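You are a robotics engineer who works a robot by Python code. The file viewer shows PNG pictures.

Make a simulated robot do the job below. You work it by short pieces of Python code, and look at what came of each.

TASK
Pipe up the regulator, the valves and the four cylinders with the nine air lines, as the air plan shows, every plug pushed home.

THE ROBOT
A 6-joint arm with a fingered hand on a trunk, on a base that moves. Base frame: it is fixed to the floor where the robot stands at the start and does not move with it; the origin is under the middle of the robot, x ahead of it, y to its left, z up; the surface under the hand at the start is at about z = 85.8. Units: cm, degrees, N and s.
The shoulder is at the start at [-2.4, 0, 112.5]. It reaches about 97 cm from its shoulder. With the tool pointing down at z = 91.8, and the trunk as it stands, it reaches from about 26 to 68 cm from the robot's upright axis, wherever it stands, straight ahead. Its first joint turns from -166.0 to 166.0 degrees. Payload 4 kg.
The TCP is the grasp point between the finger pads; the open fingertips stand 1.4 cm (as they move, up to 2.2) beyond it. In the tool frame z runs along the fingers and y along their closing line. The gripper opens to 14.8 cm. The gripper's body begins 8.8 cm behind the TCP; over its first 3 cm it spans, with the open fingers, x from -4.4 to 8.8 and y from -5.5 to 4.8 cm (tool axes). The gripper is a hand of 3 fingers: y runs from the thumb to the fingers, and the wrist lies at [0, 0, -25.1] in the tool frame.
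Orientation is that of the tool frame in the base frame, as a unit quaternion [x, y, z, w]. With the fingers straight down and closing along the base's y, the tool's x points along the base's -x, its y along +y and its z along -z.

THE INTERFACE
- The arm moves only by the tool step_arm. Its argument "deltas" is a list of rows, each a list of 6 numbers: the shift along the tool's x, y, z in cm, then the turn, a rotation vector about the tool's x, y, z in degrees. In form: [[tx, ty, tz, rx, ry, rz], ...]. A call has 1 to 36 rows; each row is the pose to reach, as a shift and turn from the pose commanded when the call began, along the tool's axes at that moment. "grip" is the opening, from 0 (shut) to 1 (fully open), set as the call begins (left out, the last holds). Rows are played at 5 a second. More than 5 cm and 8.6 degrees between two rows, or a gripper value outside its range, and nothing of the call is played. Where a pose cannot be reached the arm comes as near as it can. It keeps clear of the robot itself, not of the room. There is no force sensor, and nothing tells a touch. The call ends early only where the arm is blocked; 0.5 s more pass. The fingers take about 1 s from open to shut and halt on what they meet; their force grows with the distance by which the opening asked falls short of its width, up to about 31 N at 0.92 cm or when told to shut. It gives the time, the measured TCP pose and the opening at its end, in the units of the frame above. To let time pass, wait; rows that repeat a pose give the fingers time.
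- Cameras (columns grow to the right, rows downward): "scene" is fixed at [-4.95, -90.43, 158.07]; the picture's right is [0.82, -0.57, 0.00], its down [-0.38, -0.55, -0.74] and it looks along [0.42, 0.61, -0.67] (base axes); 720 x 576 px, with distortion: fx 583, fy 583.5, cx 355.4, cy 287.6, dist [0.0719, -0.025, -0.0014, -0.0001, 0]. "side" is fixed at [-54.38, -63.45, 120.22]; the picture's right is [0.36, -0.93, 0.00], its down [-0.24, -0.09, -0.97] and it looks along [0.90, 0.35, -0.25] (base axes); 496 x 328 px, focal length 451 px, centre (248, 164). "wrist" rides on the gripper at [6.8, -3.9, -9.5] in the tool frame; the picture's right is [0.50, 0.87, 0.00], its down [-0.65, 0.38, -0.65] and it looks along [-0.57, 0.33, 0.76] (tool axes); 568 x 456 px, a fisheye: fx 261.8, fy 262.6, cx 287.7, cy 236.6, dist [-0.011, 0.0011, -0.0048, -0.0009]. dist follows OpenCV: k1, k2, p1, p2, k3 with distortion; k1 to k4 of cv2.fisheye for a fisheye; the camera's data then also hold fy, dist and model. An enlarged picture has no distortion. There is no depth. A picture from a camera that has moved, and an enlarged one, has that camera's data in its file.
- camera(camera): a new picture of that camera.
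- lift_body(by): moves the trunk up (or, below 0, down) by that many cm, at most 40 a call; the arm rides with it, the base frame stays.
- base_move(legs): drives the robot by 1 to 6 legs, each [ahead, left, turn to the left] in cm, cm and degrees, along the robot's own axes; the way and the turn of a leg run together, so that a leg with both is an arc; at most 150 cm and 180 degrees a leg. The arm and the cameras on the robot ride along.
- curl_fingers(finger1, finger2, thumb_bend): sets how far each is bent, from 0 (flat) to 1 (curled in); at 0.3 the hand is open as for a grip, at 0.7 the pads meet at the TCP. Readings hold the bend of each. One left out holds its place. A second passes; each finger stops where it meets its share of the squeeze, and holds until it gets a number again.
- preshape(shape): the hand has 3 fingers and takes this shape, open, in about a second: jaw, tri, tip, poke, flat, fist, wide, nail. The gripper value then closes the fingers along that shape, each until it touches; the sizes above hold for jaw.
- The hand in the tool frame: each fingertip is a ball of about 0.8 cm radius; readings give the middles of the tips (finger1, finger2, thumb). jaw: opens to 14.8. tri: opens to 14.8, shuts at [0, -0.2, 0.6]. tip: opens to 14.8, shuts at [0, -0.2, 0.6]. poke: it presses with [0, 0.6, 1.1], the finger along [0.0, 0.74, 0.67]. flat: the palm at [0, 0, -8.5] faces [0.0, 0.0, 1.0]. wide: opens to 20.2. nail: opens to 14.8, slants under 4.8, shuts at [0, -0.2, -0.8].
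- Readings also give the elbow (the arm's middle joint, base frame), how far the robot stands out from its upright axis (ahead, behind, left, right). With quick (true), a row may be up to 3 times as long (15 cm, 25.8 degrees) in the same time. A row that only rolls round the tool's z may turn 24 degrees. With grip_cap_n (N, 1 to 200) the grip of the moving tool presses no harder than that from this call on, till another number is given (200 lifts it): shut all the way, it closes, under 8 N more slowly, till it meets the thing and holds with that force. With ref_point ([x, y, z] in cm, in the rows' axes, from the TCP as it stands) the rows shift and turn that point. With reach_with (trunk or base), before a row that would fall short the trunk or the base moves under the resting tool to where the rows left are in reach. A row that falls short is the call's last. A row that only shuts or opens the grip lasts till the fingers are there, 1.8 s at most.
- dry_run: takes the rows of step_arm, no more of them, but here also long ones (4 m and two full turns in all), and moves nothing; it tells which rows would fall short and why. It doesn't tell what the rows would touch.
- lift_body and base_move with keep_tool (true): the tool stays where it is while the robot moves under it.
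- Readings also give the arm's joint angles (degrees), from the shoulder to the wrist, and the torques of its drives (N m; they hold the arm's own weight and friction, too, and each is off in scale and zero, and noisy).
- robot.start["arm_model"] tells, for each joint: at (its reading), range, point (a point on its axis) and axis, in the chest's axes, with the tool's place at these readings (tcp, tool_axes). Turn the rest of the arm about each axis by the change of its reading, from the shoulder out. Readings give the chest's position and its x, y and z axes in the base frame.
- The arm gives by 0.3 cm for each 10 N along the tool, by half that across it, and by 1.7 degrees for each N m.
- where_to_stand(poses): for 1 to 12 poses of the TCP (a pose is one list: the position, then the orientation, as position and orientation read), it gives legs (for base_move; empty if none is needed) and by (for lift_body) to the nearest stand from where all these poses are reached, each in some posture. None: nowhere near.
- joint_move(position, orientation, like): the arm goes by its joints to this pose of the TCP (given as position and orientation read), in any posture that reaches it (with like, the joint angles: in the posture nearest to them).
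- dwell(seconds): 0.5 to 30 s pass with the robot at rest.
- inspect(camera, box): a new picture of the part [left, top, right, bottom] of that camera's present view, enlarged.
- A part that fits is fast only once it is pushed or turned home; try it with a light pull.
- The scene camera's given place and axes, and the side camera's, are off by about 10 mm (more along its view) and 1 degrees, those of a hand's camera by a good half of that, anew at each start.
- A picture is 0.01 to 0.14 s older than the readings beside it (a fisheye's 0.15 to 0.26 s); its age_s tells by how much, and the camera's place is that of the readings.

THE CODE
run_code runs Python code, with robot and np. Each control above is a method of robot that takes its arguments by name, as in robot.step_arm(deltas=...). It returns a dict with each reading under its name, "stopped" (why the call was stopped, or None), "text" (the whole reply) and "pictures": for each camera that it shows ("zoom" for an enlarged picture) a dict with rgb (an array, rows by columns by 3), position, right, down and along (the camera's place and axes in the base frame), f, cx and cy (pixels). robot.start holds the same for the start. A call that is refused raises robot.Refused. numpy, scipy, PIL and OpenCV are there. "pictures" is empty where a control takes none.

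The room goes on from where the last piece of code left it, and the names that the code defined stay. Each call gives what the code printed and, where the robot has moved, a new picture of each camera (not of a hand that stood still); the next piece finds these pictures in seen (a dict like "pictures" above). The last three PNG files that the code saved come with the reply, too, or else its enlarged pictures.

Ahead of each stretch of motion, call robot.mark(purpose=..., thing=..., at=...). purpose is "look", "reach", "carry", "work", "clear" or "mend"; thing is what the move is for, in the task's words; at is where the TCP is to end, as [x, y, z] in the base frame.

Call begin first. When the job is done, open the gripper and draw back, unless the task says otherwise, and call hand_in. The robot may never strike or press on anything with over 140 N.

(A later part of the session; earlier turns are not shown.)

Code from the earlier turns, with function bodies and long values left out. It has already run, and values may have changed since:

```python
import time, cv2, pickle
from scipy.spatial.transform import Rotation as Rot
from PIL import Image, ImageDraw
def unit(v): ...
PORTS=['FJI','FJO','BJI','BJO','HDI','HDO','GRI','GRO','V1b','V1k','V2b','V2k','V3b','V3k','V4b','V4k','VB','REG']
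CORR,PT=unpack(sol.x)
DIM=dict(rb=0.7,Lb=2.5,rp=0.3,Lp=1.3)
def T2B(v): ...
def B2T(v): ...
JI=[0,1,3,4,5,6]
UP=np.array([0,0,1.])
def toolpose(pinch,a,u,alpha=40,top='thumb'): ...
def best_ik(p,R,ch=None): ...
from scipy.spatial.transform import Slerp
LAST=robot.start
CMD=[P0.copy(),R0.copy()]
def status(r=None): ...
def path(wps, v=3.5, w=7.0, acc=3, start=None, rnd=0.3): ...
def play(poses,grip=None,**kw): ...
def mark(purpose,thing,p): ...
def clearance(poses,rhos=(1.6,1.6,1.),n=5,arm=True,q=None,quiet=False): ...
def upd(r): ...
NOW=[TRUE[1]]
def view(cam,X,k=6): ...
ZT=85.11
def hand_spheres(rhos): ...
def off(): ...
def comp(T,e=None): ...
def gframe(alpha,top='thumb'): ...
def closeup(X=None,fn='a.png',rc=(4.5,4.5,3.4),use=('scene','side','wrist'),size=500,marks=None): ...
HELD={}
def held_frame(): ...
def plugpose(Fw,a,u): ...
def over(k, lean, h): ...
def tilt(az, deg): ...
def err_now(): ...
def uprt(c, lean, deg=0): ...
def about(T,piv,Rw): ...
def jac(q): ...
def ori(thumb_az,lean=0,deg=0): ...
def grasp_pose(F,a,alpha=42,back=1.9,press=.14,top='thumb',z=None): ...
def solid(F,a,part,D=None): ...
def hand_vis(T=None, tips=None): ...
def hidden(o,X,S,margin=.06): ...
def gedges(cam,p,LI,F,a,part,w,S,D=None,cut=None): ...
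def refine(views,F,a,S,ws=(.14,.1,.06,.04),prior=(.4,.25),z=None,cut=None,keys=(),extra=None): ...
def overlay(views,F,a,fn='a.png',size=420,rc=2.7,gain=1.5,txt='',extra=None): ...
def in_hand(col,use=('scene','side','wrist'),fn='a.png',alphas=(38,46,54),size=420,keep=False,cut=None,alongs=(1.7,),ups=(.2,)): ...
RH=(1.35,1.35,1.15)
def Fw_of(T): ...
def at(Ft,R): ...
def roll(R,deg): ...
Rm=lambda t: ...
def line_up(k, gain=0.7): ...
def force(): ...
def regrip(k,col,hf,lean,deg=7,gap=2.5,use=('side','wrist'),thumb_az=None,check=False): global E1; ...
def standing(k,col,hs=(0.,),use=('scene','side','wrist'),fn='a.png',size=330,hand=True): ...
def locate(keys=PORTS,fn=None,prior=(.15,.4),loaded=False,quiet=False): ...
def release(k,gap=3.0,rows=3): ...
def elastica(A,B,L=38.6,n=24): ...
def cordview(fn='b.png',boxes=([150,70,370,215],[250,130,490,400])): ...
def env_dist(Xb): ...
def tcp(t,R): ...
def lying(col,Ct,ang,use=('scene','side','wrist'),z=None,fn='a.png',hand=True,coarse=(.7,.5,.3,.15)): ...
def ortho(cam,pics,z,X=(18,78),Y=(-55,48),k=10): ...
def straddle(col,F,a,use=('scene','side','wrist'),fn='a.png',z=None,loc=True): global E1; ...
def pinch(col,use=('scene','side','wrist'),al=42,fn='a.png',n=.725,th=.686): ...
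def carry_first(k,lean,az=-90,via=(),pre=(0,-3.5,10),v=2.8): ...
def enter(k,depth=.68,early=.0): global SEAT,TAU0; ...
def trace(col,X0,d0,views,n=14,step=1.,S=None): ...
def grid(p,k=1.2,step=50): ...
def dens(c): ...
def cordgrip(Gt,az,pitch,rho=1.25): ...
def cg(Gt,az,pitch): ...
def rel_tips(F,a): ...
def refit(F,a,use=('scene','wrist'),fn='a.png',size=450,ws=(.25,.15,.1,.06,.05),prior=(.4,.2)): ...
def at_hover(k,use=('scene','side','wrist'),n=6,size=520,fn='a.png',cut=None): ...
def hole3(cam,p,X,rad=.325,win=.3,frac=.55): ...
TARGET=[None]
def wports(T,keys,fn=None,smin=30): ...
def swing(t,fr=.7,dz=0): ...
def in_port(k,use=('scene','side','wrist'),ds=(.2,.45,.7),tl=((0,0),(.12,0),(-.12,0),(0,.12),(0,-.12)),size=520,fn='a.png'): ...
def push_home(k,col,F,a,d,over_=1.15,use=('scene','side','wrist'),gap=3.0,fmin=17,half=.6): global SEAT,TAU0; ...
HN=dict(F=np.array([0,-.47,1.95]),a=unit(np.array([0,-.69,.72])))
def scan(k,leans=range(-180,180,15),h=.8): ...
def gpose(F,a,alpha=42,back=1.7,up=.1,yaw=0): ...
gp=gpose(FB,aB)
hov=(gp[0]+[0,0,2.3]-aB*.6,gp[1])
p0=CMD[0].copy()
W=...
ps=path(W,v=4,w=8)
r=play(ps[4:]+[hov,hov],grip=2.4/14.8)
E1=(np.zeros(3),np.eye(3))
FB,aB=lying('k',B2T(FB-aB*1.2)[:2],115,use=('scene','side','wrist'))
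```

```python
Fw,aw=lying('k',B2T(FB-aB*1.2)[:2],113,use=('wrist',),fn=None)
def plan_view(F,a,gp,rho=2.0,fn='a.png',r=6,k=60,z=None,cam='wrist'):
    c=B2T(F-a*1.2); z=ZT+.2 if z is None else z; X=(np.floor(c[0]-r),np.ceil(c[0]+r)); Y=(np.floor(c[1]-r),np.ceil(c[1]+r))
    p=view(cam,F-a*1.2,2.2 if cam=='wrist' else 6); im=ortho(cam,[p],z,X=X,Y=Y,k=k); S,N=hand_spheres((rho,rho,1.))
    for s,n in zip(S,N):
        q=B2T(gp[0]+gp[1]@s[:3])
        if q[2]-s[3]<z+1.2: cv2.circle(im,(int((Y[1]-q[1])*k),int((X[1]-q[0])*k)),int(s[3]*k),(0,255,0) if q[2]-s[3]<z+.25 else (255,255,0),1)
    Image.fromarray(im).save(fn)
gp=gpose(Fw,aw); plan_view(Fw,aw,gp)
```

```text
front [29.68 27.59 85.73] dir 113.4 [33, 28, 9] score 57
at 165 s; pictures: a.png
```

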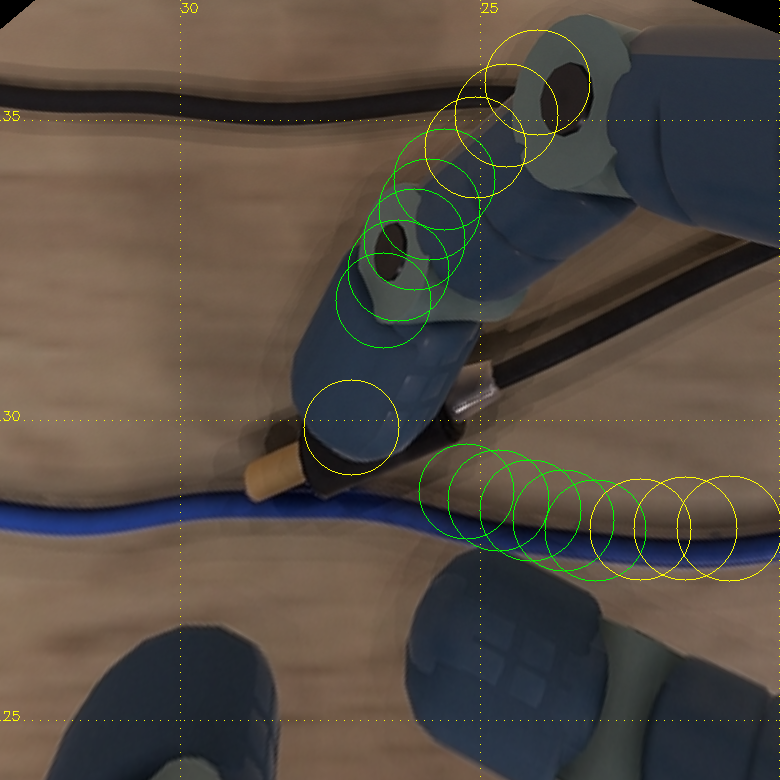

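```python
FB,aB=Fw,aw; gp=gpose(FB,aB,alpha=44,back=1.72,up=.1,yaw=9); e=err_now(); g=comp(gp,(e[0]*[1,1,0]+[0,0,.05],np.eye(3)))
ps=path([(g[0]+[0,0,.9],g[1]),g],v=1.2,w=6)
r=play(ps+[g,g],grip=2.25/14.8); status()
def straddled(F,a,use=('side','wrist'),z=ZT+.63,fn='a.png',ports=True):
    global E1
    E1=(np.zeros(3),np.eye(3)); T=locate(prior=(.15,.3),keys=PORTS if ports else []); views=[(cam,view(cam,F-a*1.2,6 if cam!='wrist' else 4)) for cam in use]
    F,a,inf=refine(views,F,a,hand_vis(),ws=(.3,.2,.12,.07),prior=(.3,.1),z=z); t=B2T(a); print('plug',B2T(F).round(2),'dir %.1f'%np.degrees(np.arctan2(t[1],t[0])),inf['n'],'%.0f'%inf['score']); al,sd=rel_tips(F,a)
    overlay(views,F,a,fn,size=450,rc=3.6); HELD.update(F=(F-T[0])@T[1],a=a@T[1]); return F,a,al,sd
FB,aB,al,sd=straddled(FB,aB,use=('wrist',),ports=False); closeup(FB-aB*1.5,rc=(4,4,4),use=('scene','side'),fn='b.png')
```

```text
t 166.7 stopped None TCP(table) [30.4  25.96 86.87] err [ 0.02 -0.17  0.07] [-0.02 -0.23  0.16] gap 2.28 bend [0.64, 0.65, 0.64]
   tips [[1.6, 0.9, 0.59], [-1.63, 0.85, 0.57], [0.0, -1.88, 0.62]] q [5.4, 38.0, 0.0, 116.2, 59.3, 53.7, 21.4] tau [-1.02, -18.09, -0.31, -1.32, 0.09, 0.18, -0.05]
located by 0 ports: true-cmd [ 0.01 -0.09  0.04] [0. 0. 0.] res None
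plug [29.66 27.73 85.74] dir 113.4 [52, 30, 14] 70
tips along [-1.79 -2.27 -0.1 ] side [ 1.61 -1.59 -0.28] up [0.03 0.08 2.01] z [85.78 85.83 87.75]
at 167 s; pictures: scene, wrist, side, a.png, b.png
```

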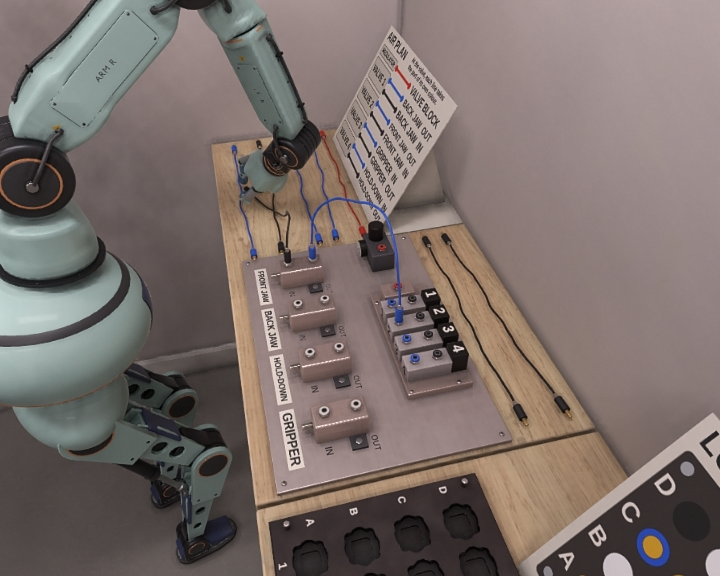

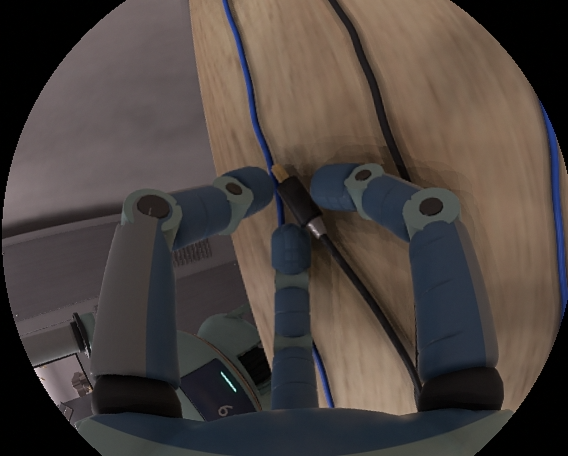

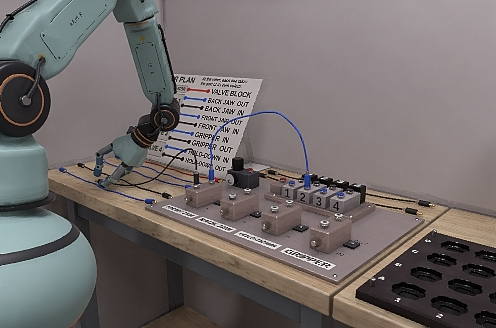

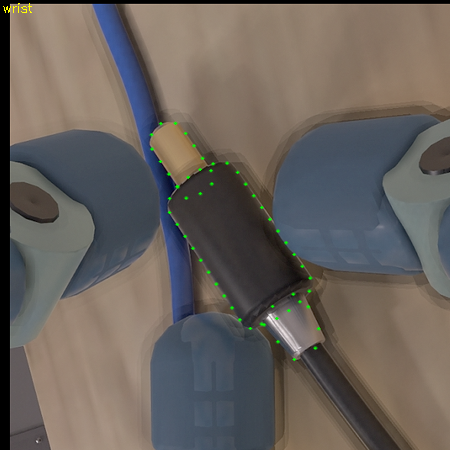

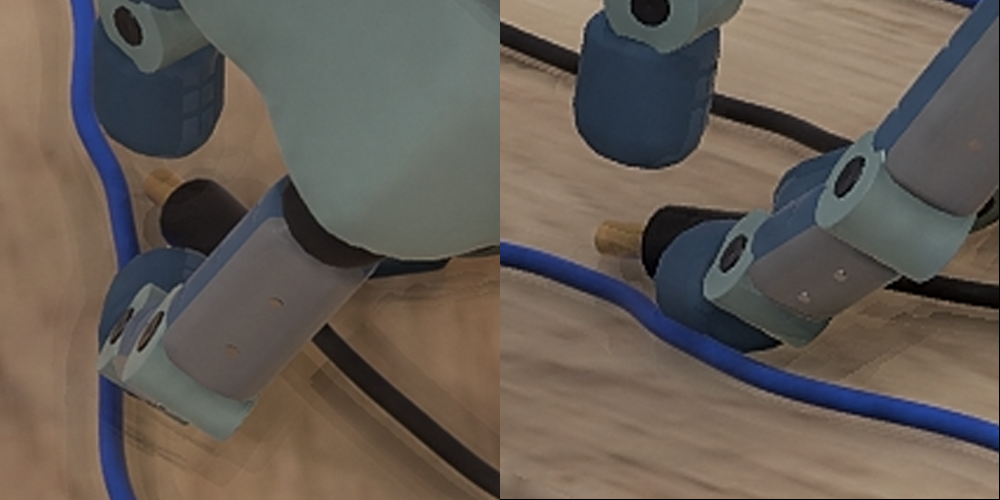

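```python
g=(CMD[0]+aB*.25+[0,0,-.03],CMD[1].copy()); r=play([g])
def pinch(col,use=('wrist',),al=43,n=.70,th=.69,ports=True,fn='a.png'):
    r=upd(robot.curl_fingers(finger1=n,finger2=n,thumb_bend=th)); print('tips',r['fingertips'],r['bend']); T=locate(prior=(.15,.3),keys=PORTS if ports else [])
    return in_hand(col,use=use,alphas=(al-5,al+3),alongs=(1.6,),ups=(.25,),size=450,fn=fn,keep=True)
F,a=pinch('k',al=44,ports=False)
```

```text
tips [[0.85, 0.34, 0.86], [-1.39, 0.41, 0.84], [-0.01, -1.01, 0.58]] [0.68, 0.65, 0.68]
located by 0 ports: true-cmd [ 0.   -0.07  0.06] [0. 0. 0.] res None
in hand F [-0.33 -0.67  2.79] a [-0.022 -0.677  0.736] alpha 42.6 [8, 15, 10] score 22 | tips along [-2.13 -2.14 -1.4 ] up [0.57 0.53 1.75] side [ 1.14 -1.1   0.29]
   world tip [28.02 29.19 85.33] axis [-0.553  0.833 -0.028]
at 168 s; pictures: scene, wrist, side, a.png
```

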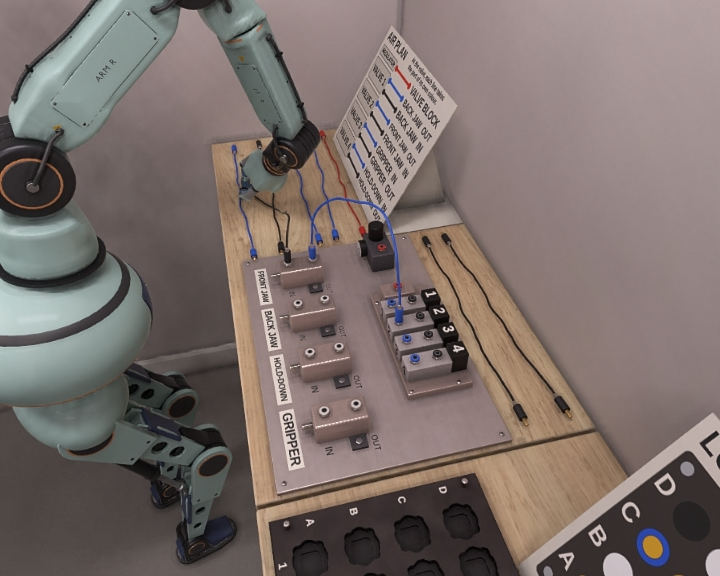

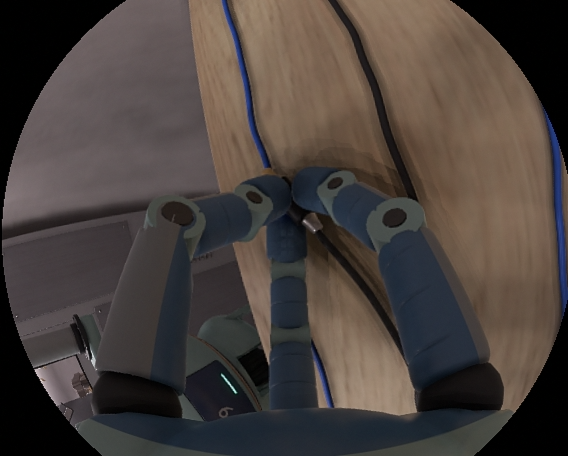

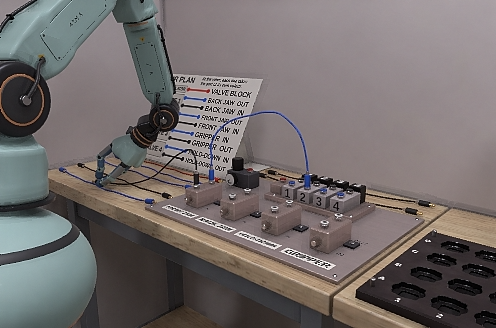

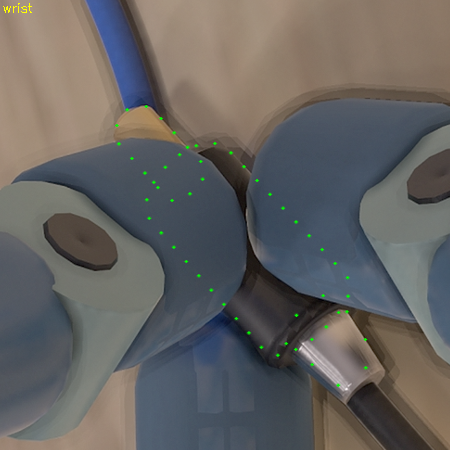

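```python
def held_fit(use=('scene','side','wrist'),fn='a.png',size=520,zs=None,al=44,n=10):
    T=NOW[0]; tips=np.array(LAST['fingertips']); c0=tips[:2].mean(0); views=[(cam,view(cam,T[0]+T[1]@(c0+[0,-.5,.5]),6 if cam!='wrist' else 5.5)) for cam in use]; S=hand_vis(); rs=[]; rng=np.random.default_rng(2)
    def extra(F1,a1):
        Ft,at=(F1-T[0])@T[1],a1@T[1]; rel=tips-Ft; rel=rel-np.outer(rel@at,at); d=np.linalg.norm(rel,axis=1)
        return np.array([(d[0]-d[1])/.12,max(0,d[:2].mean()-1.3)/.05,max(0,1.25-d[2])/.05])
    for i in range(n):
        G=gframe(al+(0 if i==0 else rng.normal(0,5)))[0]; a0=unit(G[:,1]+[0 if i==0 else rng.normal(0,.07),0,0]); F0=c0+a0*(1.6 if i==0 else rng.uniform(1.3,2.1))-G[:,2]*(.25 if i==0 else rng.uniform(0,.45))
        F1,a1,inf=refine(views,T[0]+T[1]@F0,T[1]@a0,S,ws=(.22,.14,.08,.05),prior=(.25,.1),extra=extra); rs.append((inf['score'],F1,a1,inf['n']))
    rs.sort(key=lambda t:-t[0])
    for s_,F1,a1,nn in rs[:3]: print('  %.0f'%s_,nn,'face',B2T(F1).round(2),'axis',B2T(a1).round(3),'F',((F1-T[0])@T[1]).round(2))
    sc,F,a,_=rs[0]; HELD.update(F=(F-T[0])@T[1],a=a@T[1],Fw=F,aw=a,score=sc); rel=tips-HELD['F']; H=held_frame()
    print('  alpha %.0f'%np.degrees(np.arccos(HELD['a'][2])),'a',HELD['a'].round(2),'along',(rel@H[:,1]).round(2),'up',(rel@H[:,2]).round(2),'side',(rel@H[:,0]).round(2))
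    if fn: overlay(views,F,a,fn,size,rc=3.,gain=1.8)
    return F,a
F,a=held_fit()
```

```text
57 [1, 17, 0, 11, 27, 0, 5, 10, 13] face [28.94 28.04 85.7 ] axis [-0.537  0.844  0.   ] F [-0.19 -0.72  2.36]
  57 [0, 16, 0, 11, 27, 0, 7, 15, 12] face [28.96 28.07 85.69] axis [-0.53   0.848 -0.012] F [-0.17 -0.72  2.37]
  57 [0, 16, 0, 11, 27, 0, 7, 15, 12] face [28.95 28.07 85.69] axis [-0.53   0.848 -0.011] F [-0.17 -0.72  2.37]
  alpha 44 a [-0.   -0.7   0.72] along [-1.81 -1.87 -1.07] up [0.29 0.25 1.45] side [ 1.04 -1.2   0.18]
at 168 s; pictures: a.png
```

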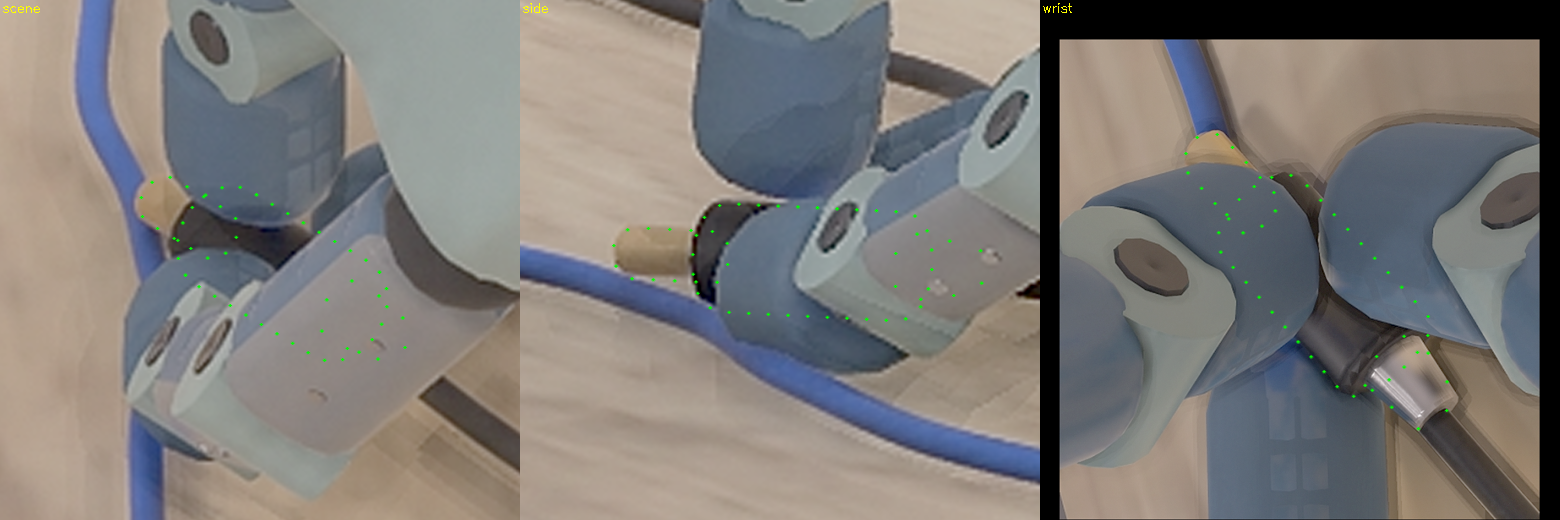

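```python
k='V2k'; lean=65; f0=B2T(Fw_of(CMD)); P=B2T(PT[k])
def plugclear(ps,n=4):
    pl=np.array([Fw_of(p)+p[1]@HELD['a']*s for p in ps for s in(1.1,0,-1.2,-2.4,-4)]); d=env_dist(pl); print('   plug:',sorted([(round(float(v.min()),2),k_) for k_,v in d.items()])[:n])
W=[at(f0+[.1,-.15,1.2],CMD[1]),plugpose(T2B([31,25.5,91]),*tilt(121,8)),plugpose(T2B([38,17,98]),*tilt(112,35)),plugpose(T2B([47,4,103]),*tilt(92,68)),plugpose(T2B([53,-11,102]),*tilt(72,86)),plugpose(T2B(P+[.4,3,7.5]),*tilt(lean,90)),over(k,lean,4),over(k,lean,1.19+.7)]
ps=path(W,v=3.2,w=7); clearance(ps,RH,n=5); plugclear(ps)
```

```text
26 rows; clear: [(0.47, 'table', 'f0_0', 0), (1.07, 'cordV2b', 'f1_4', 23), (1.66, 'plugV2b', 'f1_1', 25), (1.96, 'plan', 'cam', 16), (2.16, 'portV2k', 'f2_0', 25)]
   ik err 0.00 qmin [  4.  13.   0.  67. -40.  48.  22.] qmax [ 29.  50.   0. 118.  59.  81. 125.] max step 10.0 end [ 28.  50.   0.  68. -40.  75. 125.]
   plug: [(0.79, 'portV2k'), (1.04, 'table'), (1.64, 'valves'), (2.11, 'sol')]
at 168 s; pictures: none, as the robot has not moved
```

```python
mark('carry','black air line to VALVE 2 black port',ps[-1][0])
r=play(ps+[ps[-1]]*3); status(); TARGET[0]=k; T=locate(prior=(.15,.3))
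F,a=at_hover(k,size=580)
```

```text
t 174.3 stopped None TCP(table) [ 53.62 -24.5   95.19] err [-0.1   0.1   0.06] [ 0.27 -0.06  0.32] gap 0.1 bend [0.68, 0.64, 0.69]
   tips [[0.7, 0.35, 0.84], [-1.64, 0.47, 0.94], [-0.01, -1.01, 0.58]] q [28.3, 49.8, 0.0, 68.7, -39.7, 74.6, 125.1] tau [0.72, -24.93, 0.11, -4.72, -0.58, 0.36, -0.04]
   target hole 0.70 [309.3 298.4] [308.5 297.5]
located by 8 ports: true-cmd [-0.07  0.24  0.1 ] [ 0.12 -0.23  0.44] res 1.1
  130 [31, 22, 7, 38, 31, 12, 5, 13, 13] tip-port [-0.16  0.01  0.85] axis [ 0.043 -0.06  -0.997] F [-0.27 -0.53  2.47]
  130 [31, 23, 7, 37, 31, 12, 5, 13, 13] tip-port [-0.16  0.    0.85] axis [ 0.041 -0.062 -0.997] F [-0.27 -0.53  2.47]
  128 [31, 23, 7, 31, 31, 12, 12, 12, 12] tip-port [-0.18 -0.    0.85] axis [ 0.013 -0.076 -0.997] F [-0.26 -0.55  2.46]
  alpha 42 along [-1.74 -1.88 -1.07] up [0.43 0.28 1.62] side [ 1.08 -1.26  0.33]
at 174 s; pictures: scene, wrist, side, a.png
```

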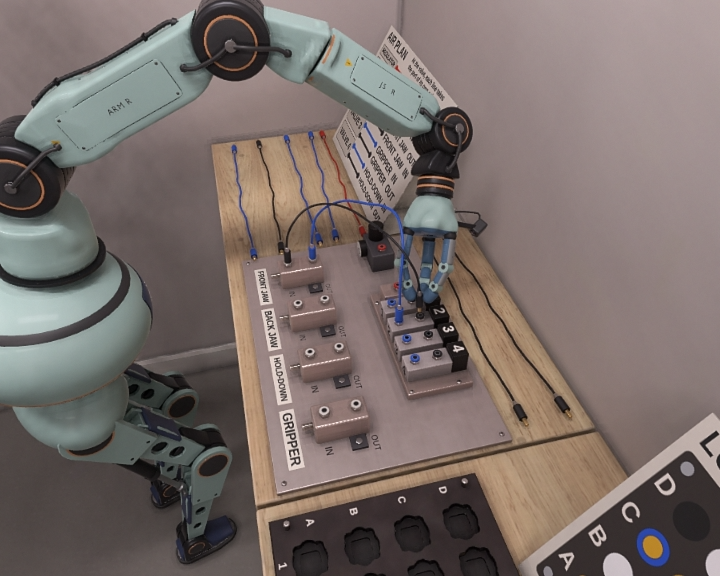

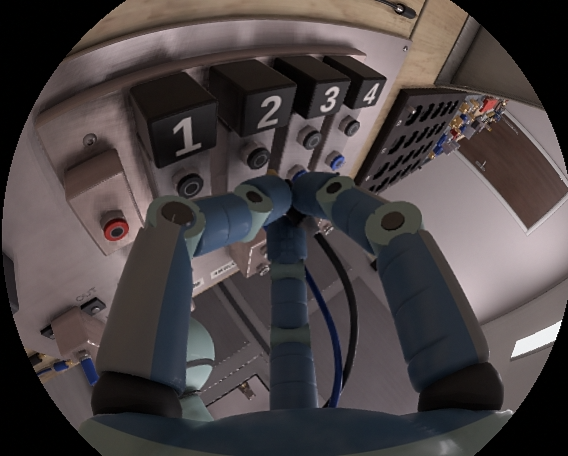

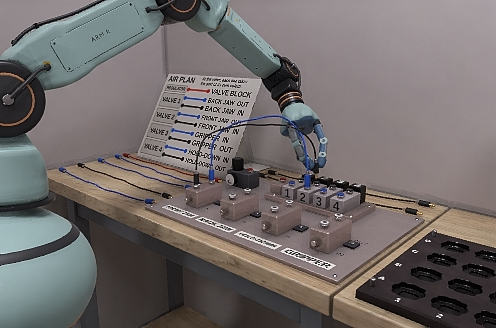

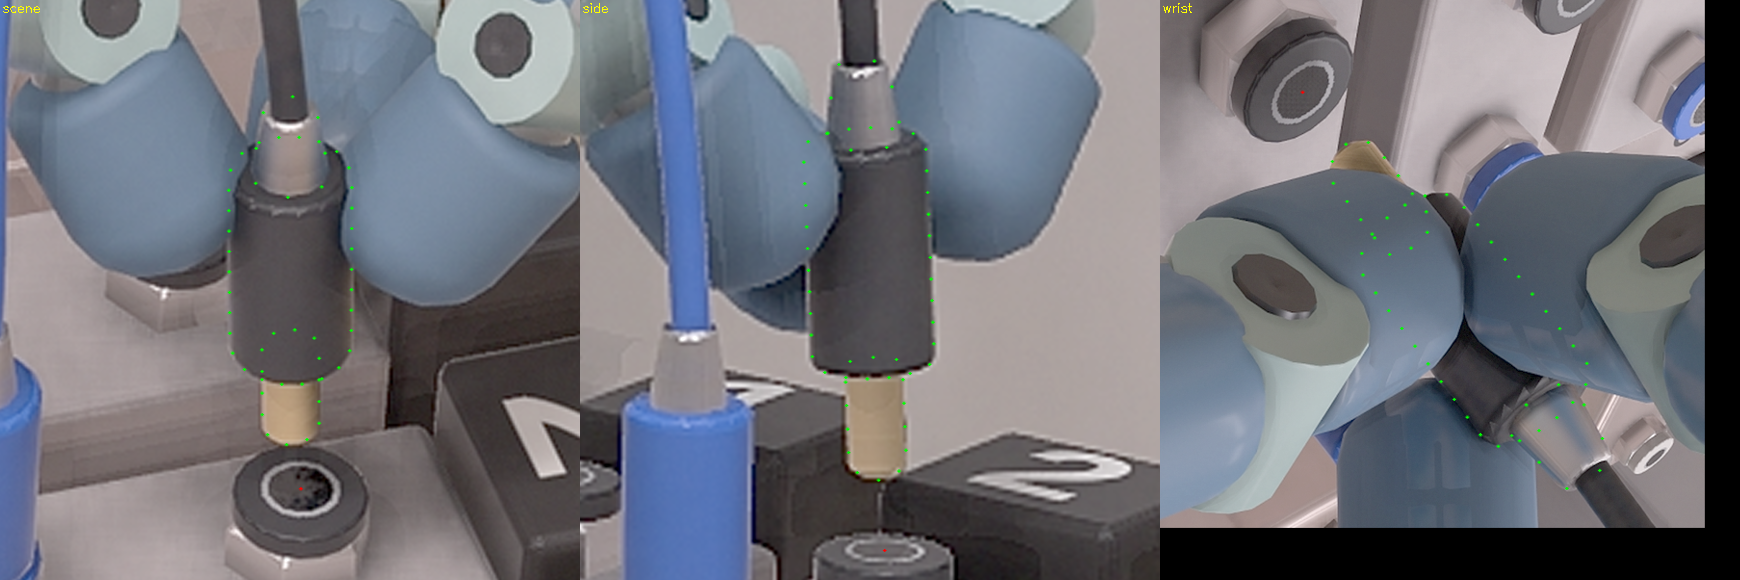

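```python
def enter(k,depth=.38,early=1.):
    global TAU0,E1
    E1=err_now(); Fw,aw=HELD['Fw'],HELD['aw']; tip=Fw+aw*DIM['Lp']; rv=np.cross(aw,-UP); h=tip[2]-PT[k][2]; TAU0=np.array(LAST['joint torques'])[JI]
    def pose(z,rot,lat=1.):
        p,R=about((CMD[0],CMD[1]),tip,Rot.from_rotvec(rv*rot).as_matrix()); return p+(PT[k]-tip)*[lat,lat,0]+[0,0,z-h],R
    ps=[pose(h*.8,early*.5,.8),pose(h*.45,early),pose(.12,early),pose(-.15,early),pose(-depth,early),pose(-depth,early),pose(-depth,early)]
    mark('work',WHAT[0],ps[-1][0]); r=play(ps); print('tips',LAST['fingertips'],'force',force()); TARGET[0]=None; locate(prior=(.1,.25),quiet=True); return r
WHAT=['black air line, plug into VALVE 2 black port']
enter(k); F,a=in_port(k,ds=(.15,.35),tl=((0,0),(.1,0),(-.1,0),(0,.1),(0,-.1)),size=560)
```

```text
tips [[0.7, 0.35, 0.84], [-1.59, 0.66, 0.83], [-0.01, -1.01, 0.58]] force [ 0.  -0.1  2.5]
  87 [30, 2, 4, 44, 13, 11, 6, 1, 13] tip-port [ 0.05  0.04 -0.29] axis [ 0.047  0.059 -0.997]
  85 [29, 4, 4, 43, 13, 11, 6, 0, 13] tip-port [-0.01  0.01 -0.32] axis [ 0.015  0.04  -0.999]
  81 [30, 4, 5, 38, 13, 11, 7, 1, 13] tip-port [-0.04 -0.02 -0.33] axis [ 0.001  0.029 -1.   ]
at 176 s; pictures: scene, wrist, side, a.png
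```

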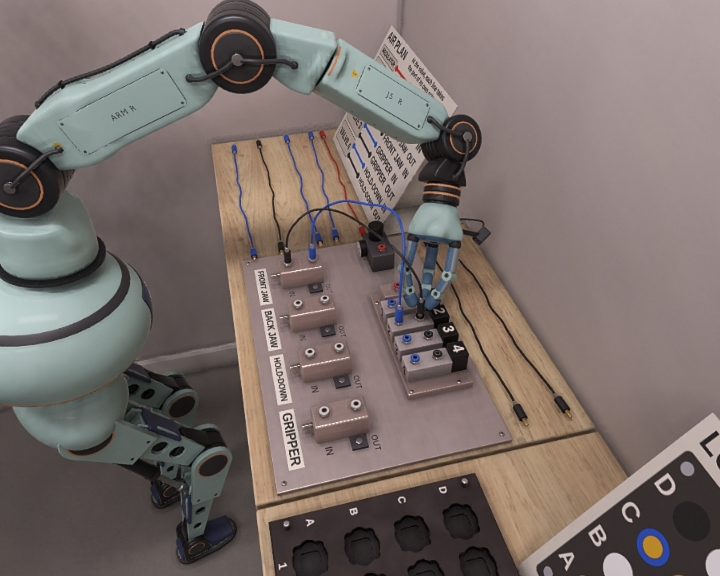

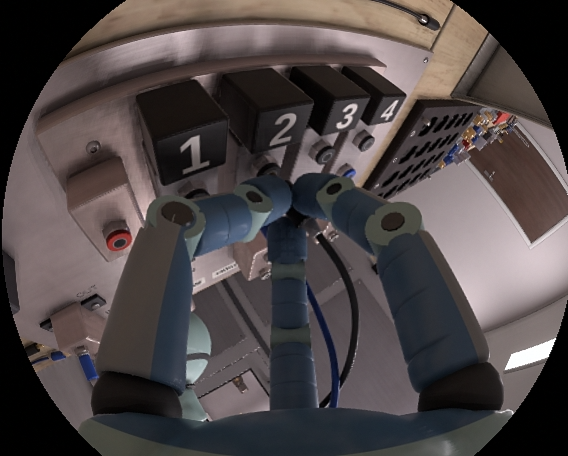

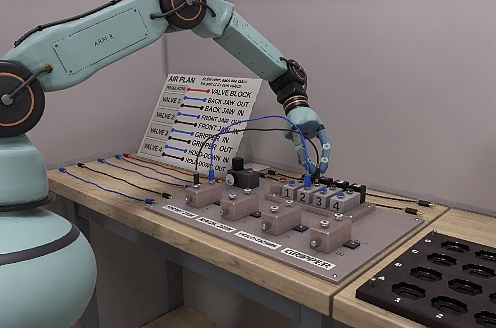

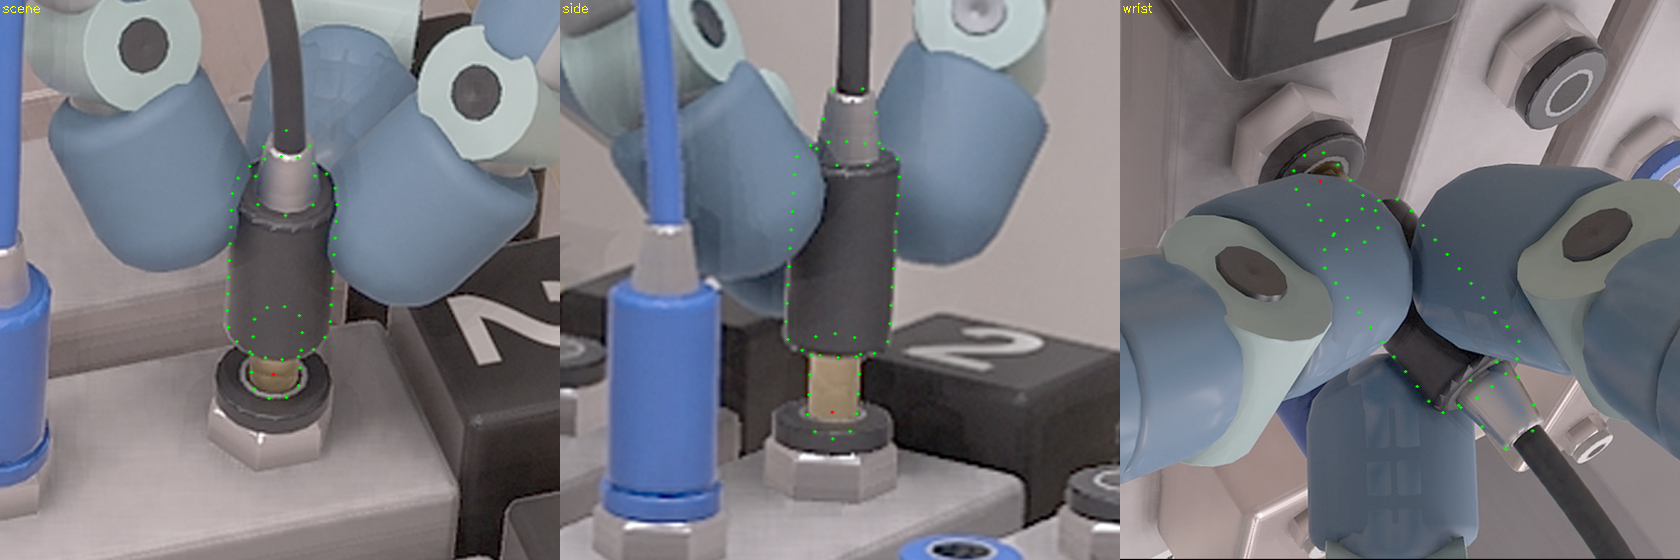

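```python
def regrip_path(k,F,a,thumb_az,lean,deg=8,gap=2.4,h=1.5,show=True):
    hf=F[2]-PT[k][2]; c=PT[k]+[0,0,hf+h]+((F-a*h)-PT[k])*[.7,.7,0]; R=ori(thumb_az,lean,deg); g=(c-R[:,2]*.6-E1[0]*[.6,.6,0],R)
    mid=(CMD[0]+(g[0]-CMD[0])*[.45,.45,.55],Slerp([0,1],Rot.from_matrix([CMD[1],g[1]]))(.25).as_matrix())
    ps=[(CMD[0].copy(),CMD[1].copy())]+path([mid,g],v=1.,w=8.3,acc=1.2); rho=.8+gap/2
    if show:
        clearance(ps,(rho,)*3,n=4); clearance([(g[0]-[0,0,hf+.3],g[1])],(1.3,)*3,n=4); S_,N_=hand_spheres((rho,)*3); o=[]
        for p,R_ in ps:
            X=p+S_[:,:3]@R_.T; s=np.clip((F-X)@a,0,2.4); dd=np.linalg.norm(X-(F-np.outer(s,a)),axis=1)-.625-S_[:,3]; o.append([dd[15*i:15*i+15].min() for i in range(3)])
        print('   fingers to barrel',np.min(o,0).round(2))
    return ps
for th,le in((25,30),(35,40),(15,30)): print(th,le); ps=regrip_path(k,F,a,th,le,deg=9)
```

```text
25 30
9 rows; clear: [(0.39, 'sol', 'f2_1', 0), (0.48, 'plugV2b', 'f1_2', 4), (0.53, 'cordV2b', 'f1_4', 3), (0.94, 'portV2k', 'f2_0', 2)]
   ik err 0.00 qmin [ 29.  45.   0.  63. -37.  65. 120.] qmax [ 43.  53.   0.  70.  -2.  77. 134.] max step 5.0 end [ 43.  45.   0.  70.  -2.  65. 134.]
1 rows; clear: [(0.29, 'portV2k', 'f2_0', 0), (0.43, 'sol', 'f2_0', 0), (0.63, 'plugV2b', 'f1_3', 0), (1.05, 'cordV2b', 'f1_4', 0)]
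   ik err 0.00 qmin [ 43.  46.   0.  70.  -2.  64. 134.] qmax [ 43.  46.   0.  70.  -2.  64. 134.] max step 0 end [ 43.  46.   0.  70.  -2.  64. 134.]
   fingers to barrel [ 0.57 -0.28  0.45]
35 40
8 rows; clear: [(0.22, 'plugV2b', 'f1_3', 5), (0.24, 'cordV2b', 'f1_4', 4), (0.39, 'sol', 'f2_1', 0), (0.94, 'portV2k', 'f2_0', 2)]
   ik err 0.00 qmin [ 29.  45.   0.  64. -37.  63. 120.] qmax [ 43.  53.   0.  71.  -3.  77. 125.] max step 6.0 end [ 43.  45.   0.  71.  -3.  63. 125.]
1 rows; clear: [(0.18, 'plugV2b', 'f1_4', 0), (0.28, 'portV2k', 'f2_0', 0), (0.51, 'sol', 'f2_0', 0), (0.54, 'cordV2b', 'f1_4', 0)]
   ik err 0.00 qmin [ 43.  45.   0.  72.  -3.  61. 125.] qmax [ 43.  45.   0.  72.  -3.  61. 125.] max step 0 end [ 43.  45.   0.  72.  -3.  61. 125.]
   fingers to barrel [ 0.6  -0.28  0.44]
15 30
10 rows; clear: [(0.39, 'sol', 'f2_1', 0), (0.64, 'plugV2b', 'f1_1', 5), (0.71, 'cordV2b', 'f1_4', 2), (0.94, 'portV2k', 'f2_0', 2)]
   ik err 0.00 qmin [ 29.  45.   0.  62. -37.  65. 120.] qmax [ 43.  53.   0.  70.  -2.  77. 144.] max step 4.0 end [ 43.  45.   0.  70.  -2.  65. 144.]
1 rows; clear: [(0.31, 'portV2k', 'f2_0', 0), (0.38, 'sol', 'f2_0', 0), (1.05, 'valves', 'f2_0', 0), (1.08, 'plugV2b', 'f1_2', 0)]
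   ik err 0.00 qmin [ 43.  46.   0.  70.  -2.  64. 144.] qmax [ 43.  46.   0.  70.  -2.  64. 144.] max step 0 end [ 43.  46.   0.  70.  -2.  64. 144.]
   fingers to barrel [ 0.52 -0.28  0.46]
at 176 s; pictures: none, as the robot has not moved
```

```python
def regrip_path(k,F,a,thumb_az,lean,deg=8,gap=2.4,h=1.5,show=True):
    hf=F[2]-PT[k][2]; c=PT[k]+[0,0,hf+h]+((F-a*h)-PT[k])*[.7,.7,0]; R=ori(thumb_az,lean,deg); g=(c-R[:,2]*.6-E1[0]*[.6,.6,0],R)
    T=NOW[0]; x=unit(T[1][:,0]*[1,1,0]); sh=x*((F-a*1.7-T[0])@T[1][:,0]); s0=(CMD[0]+sh,CMD[1].copy())
    mid=(s0[0]+(g[0]-s0[0])*[.45,.45,.55],Slerp([0,1],Rot.from_matrix([CMD[1],g[1]]))(.25).as_matrix())
    ps=[(CMD[0]+sh*.6,CMD[1].copy())]+path([mid,g],v=1.,w=8.3,acc=1.2,start=s0); rho=.8+gap/2
    if show:
        clearance(ps,(rho,)*3,n=4); clearance([(g[0]-[0,0,hf+.3],g[1])],(1.3,)*3,n=4); S_,N_=hand_spheres((rho,)*3); o=[]
        for p,R_ in ps:
            X=p+E1[0]+S_[:,:3]@R_.T; s=np.clip((F-X)@a,0,2.4); dd=np.linalg.norm(X-(F-np.outer(s,a)),axis=1)-.625-S_[:,3]; o.append([dd[15*i:15*i+15].min() for i in range(3)])
        print('   fingers to barrel',np.min(o,0).round(2))
    return ps
def do_regrip(k,ps,gap=2.4,use=('scene','side','wrist')):
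    r=play(ps+[ps[-1]]*2,grip=gap/14.8); T=locate(prior=(.15,.3)); F,a=in_port(k,use=use,size=480,ds=(.3,),tl=((0,0),(.15,0),(-.15,0),(0,.15),(0,-.15)))
    d=(F-a*1.5)-(T[0]+T[1][:,2]*.6); print('   hand off the barrel by',B2T(d).round(2)); return F,a,d
ps=regrip_path(k,F,a,20,30,deg=9); F,a,d=do_regrip(k,ps)
```

```text
9 rows; clear: [(0.49, 'sol', 'f2_1', 0), (0.5, 'plugV2b', 'f1_2', 3), (0.59, 'cordV2b', 'f1_2', 3), (0.9, 'portV2k', 'f2_0', 2)]
   ik err 0.00 qmin [ 29.  45.   0.  63. -37.  65. 120.] qmax [ 43.  52.   0.  70.  -2.  76. 139.] max step 5.0 end [ 43.  45.   0.  70.  -2.  65. 139.]
1 rows; clear: [(0.3, 'portV2k', 'f2_0', 0), (0.4, 'sol', 'f2_0', 0), (0.85, 'plugV2b', 'f1_3', 0), (1.05, 'valves', 'f2_0', 0)]
   ik err 0.00 qmin [ 43.  46.   0.  70.  -2.  64. 139.] qmax [ 43.  46.   0.  70.  -2.  64. 139.] max step 0 end [ 43.  46.   0.  70.  -2.  64. 139.]
   fingers to barrel [0.16 0.15 0.51]
located by 6 ports: true-cmd [-0.03  0.21  0.1 ] [-0.18 -0.2   0.3 ] res 0.7
  136 [33, 0, 5, 60, 12, 12, 64, 4, 8] tip-port [ 0.05 -0.03 -0.28] axis [ 0.152  0.013 -0.988]
  102 [32, 0, 4, 62, 12, 11, 54, 0, 4] tip-port [-0.11 -0.05 -0.35] axis [ 0.072 -0.01  -0.997]
  86 [25, 0, 8, 61, 18, 14, 26, 0, 2] tip-port [-0.43 -0.3  -0.3 ] axis [-0.16  -0.181 -0.97 ]
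   hand off the barrel by [-0.33 -0.04 -0.12]
at 178 s; pictures: scene, wrist, side, a.png
```

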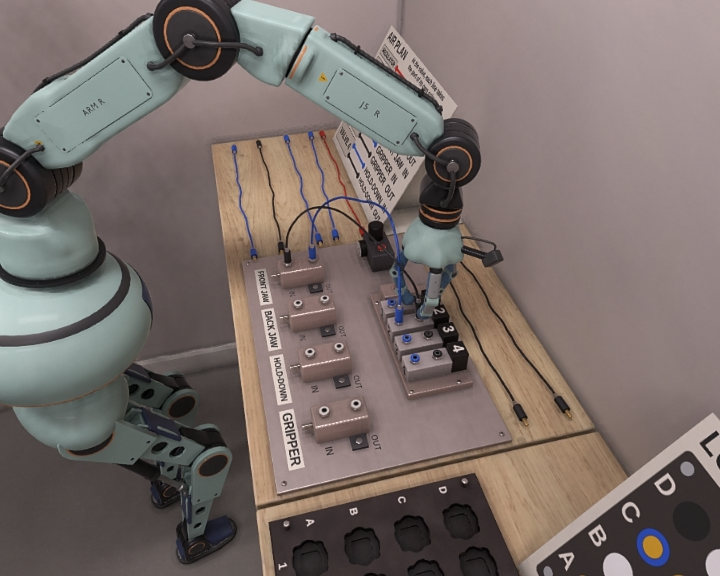

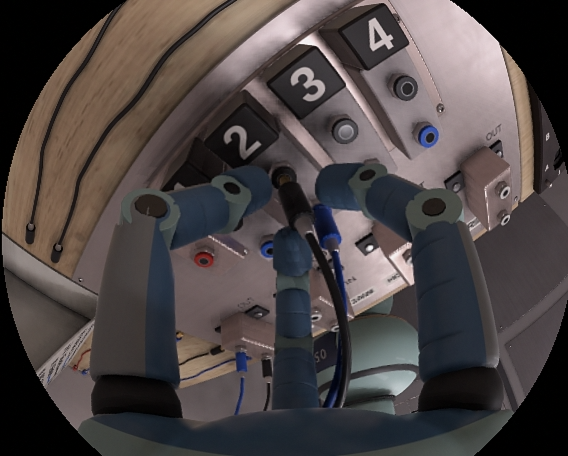

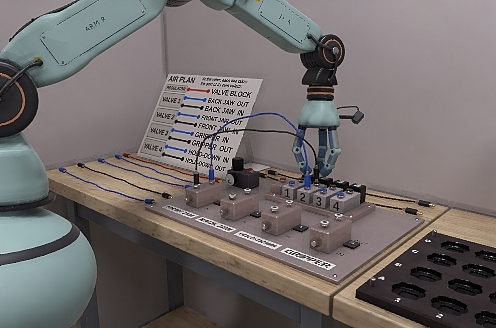

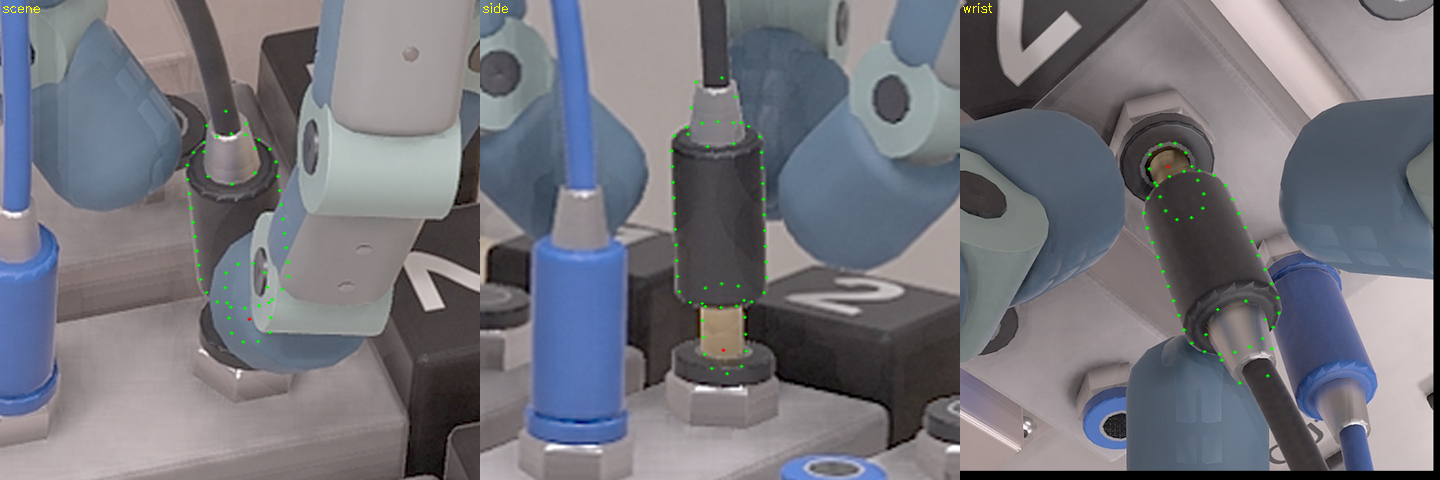

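```python
F,a=push_home(k,'k',F,a,d,over_=1.25,gap=2.6); standing('V2b','b',(0.,.15),fn='b.png',size=450);
```

```text
held [[1.15, 0.63, 0.71], [-1.1, 0.67, 0.67], [-0.04, -1.27, 0.65]]
   push force [-0.3  1.  20.6] tips [[0.82, 0.55, 0.6], [-0.97, 0.73, 0.56], [-0.02, -1.01, 0.47]]
V2k face - port [ 0.03 -0.02 -0.03] axis [ 0.008 -0.017 -1.   ] [31, 0, 5, 62, 0, 12, 62, 0, 4] score 108
V2b face - port [-0.01 -0.02 -0.05] axis [-0.005 -0.029 -1.   ] [62, 0, 6, 62, 0, 12, 62, 0, 7] score 147
at 183 s; pictures: scene, wrist, side, a.png, b.png
```

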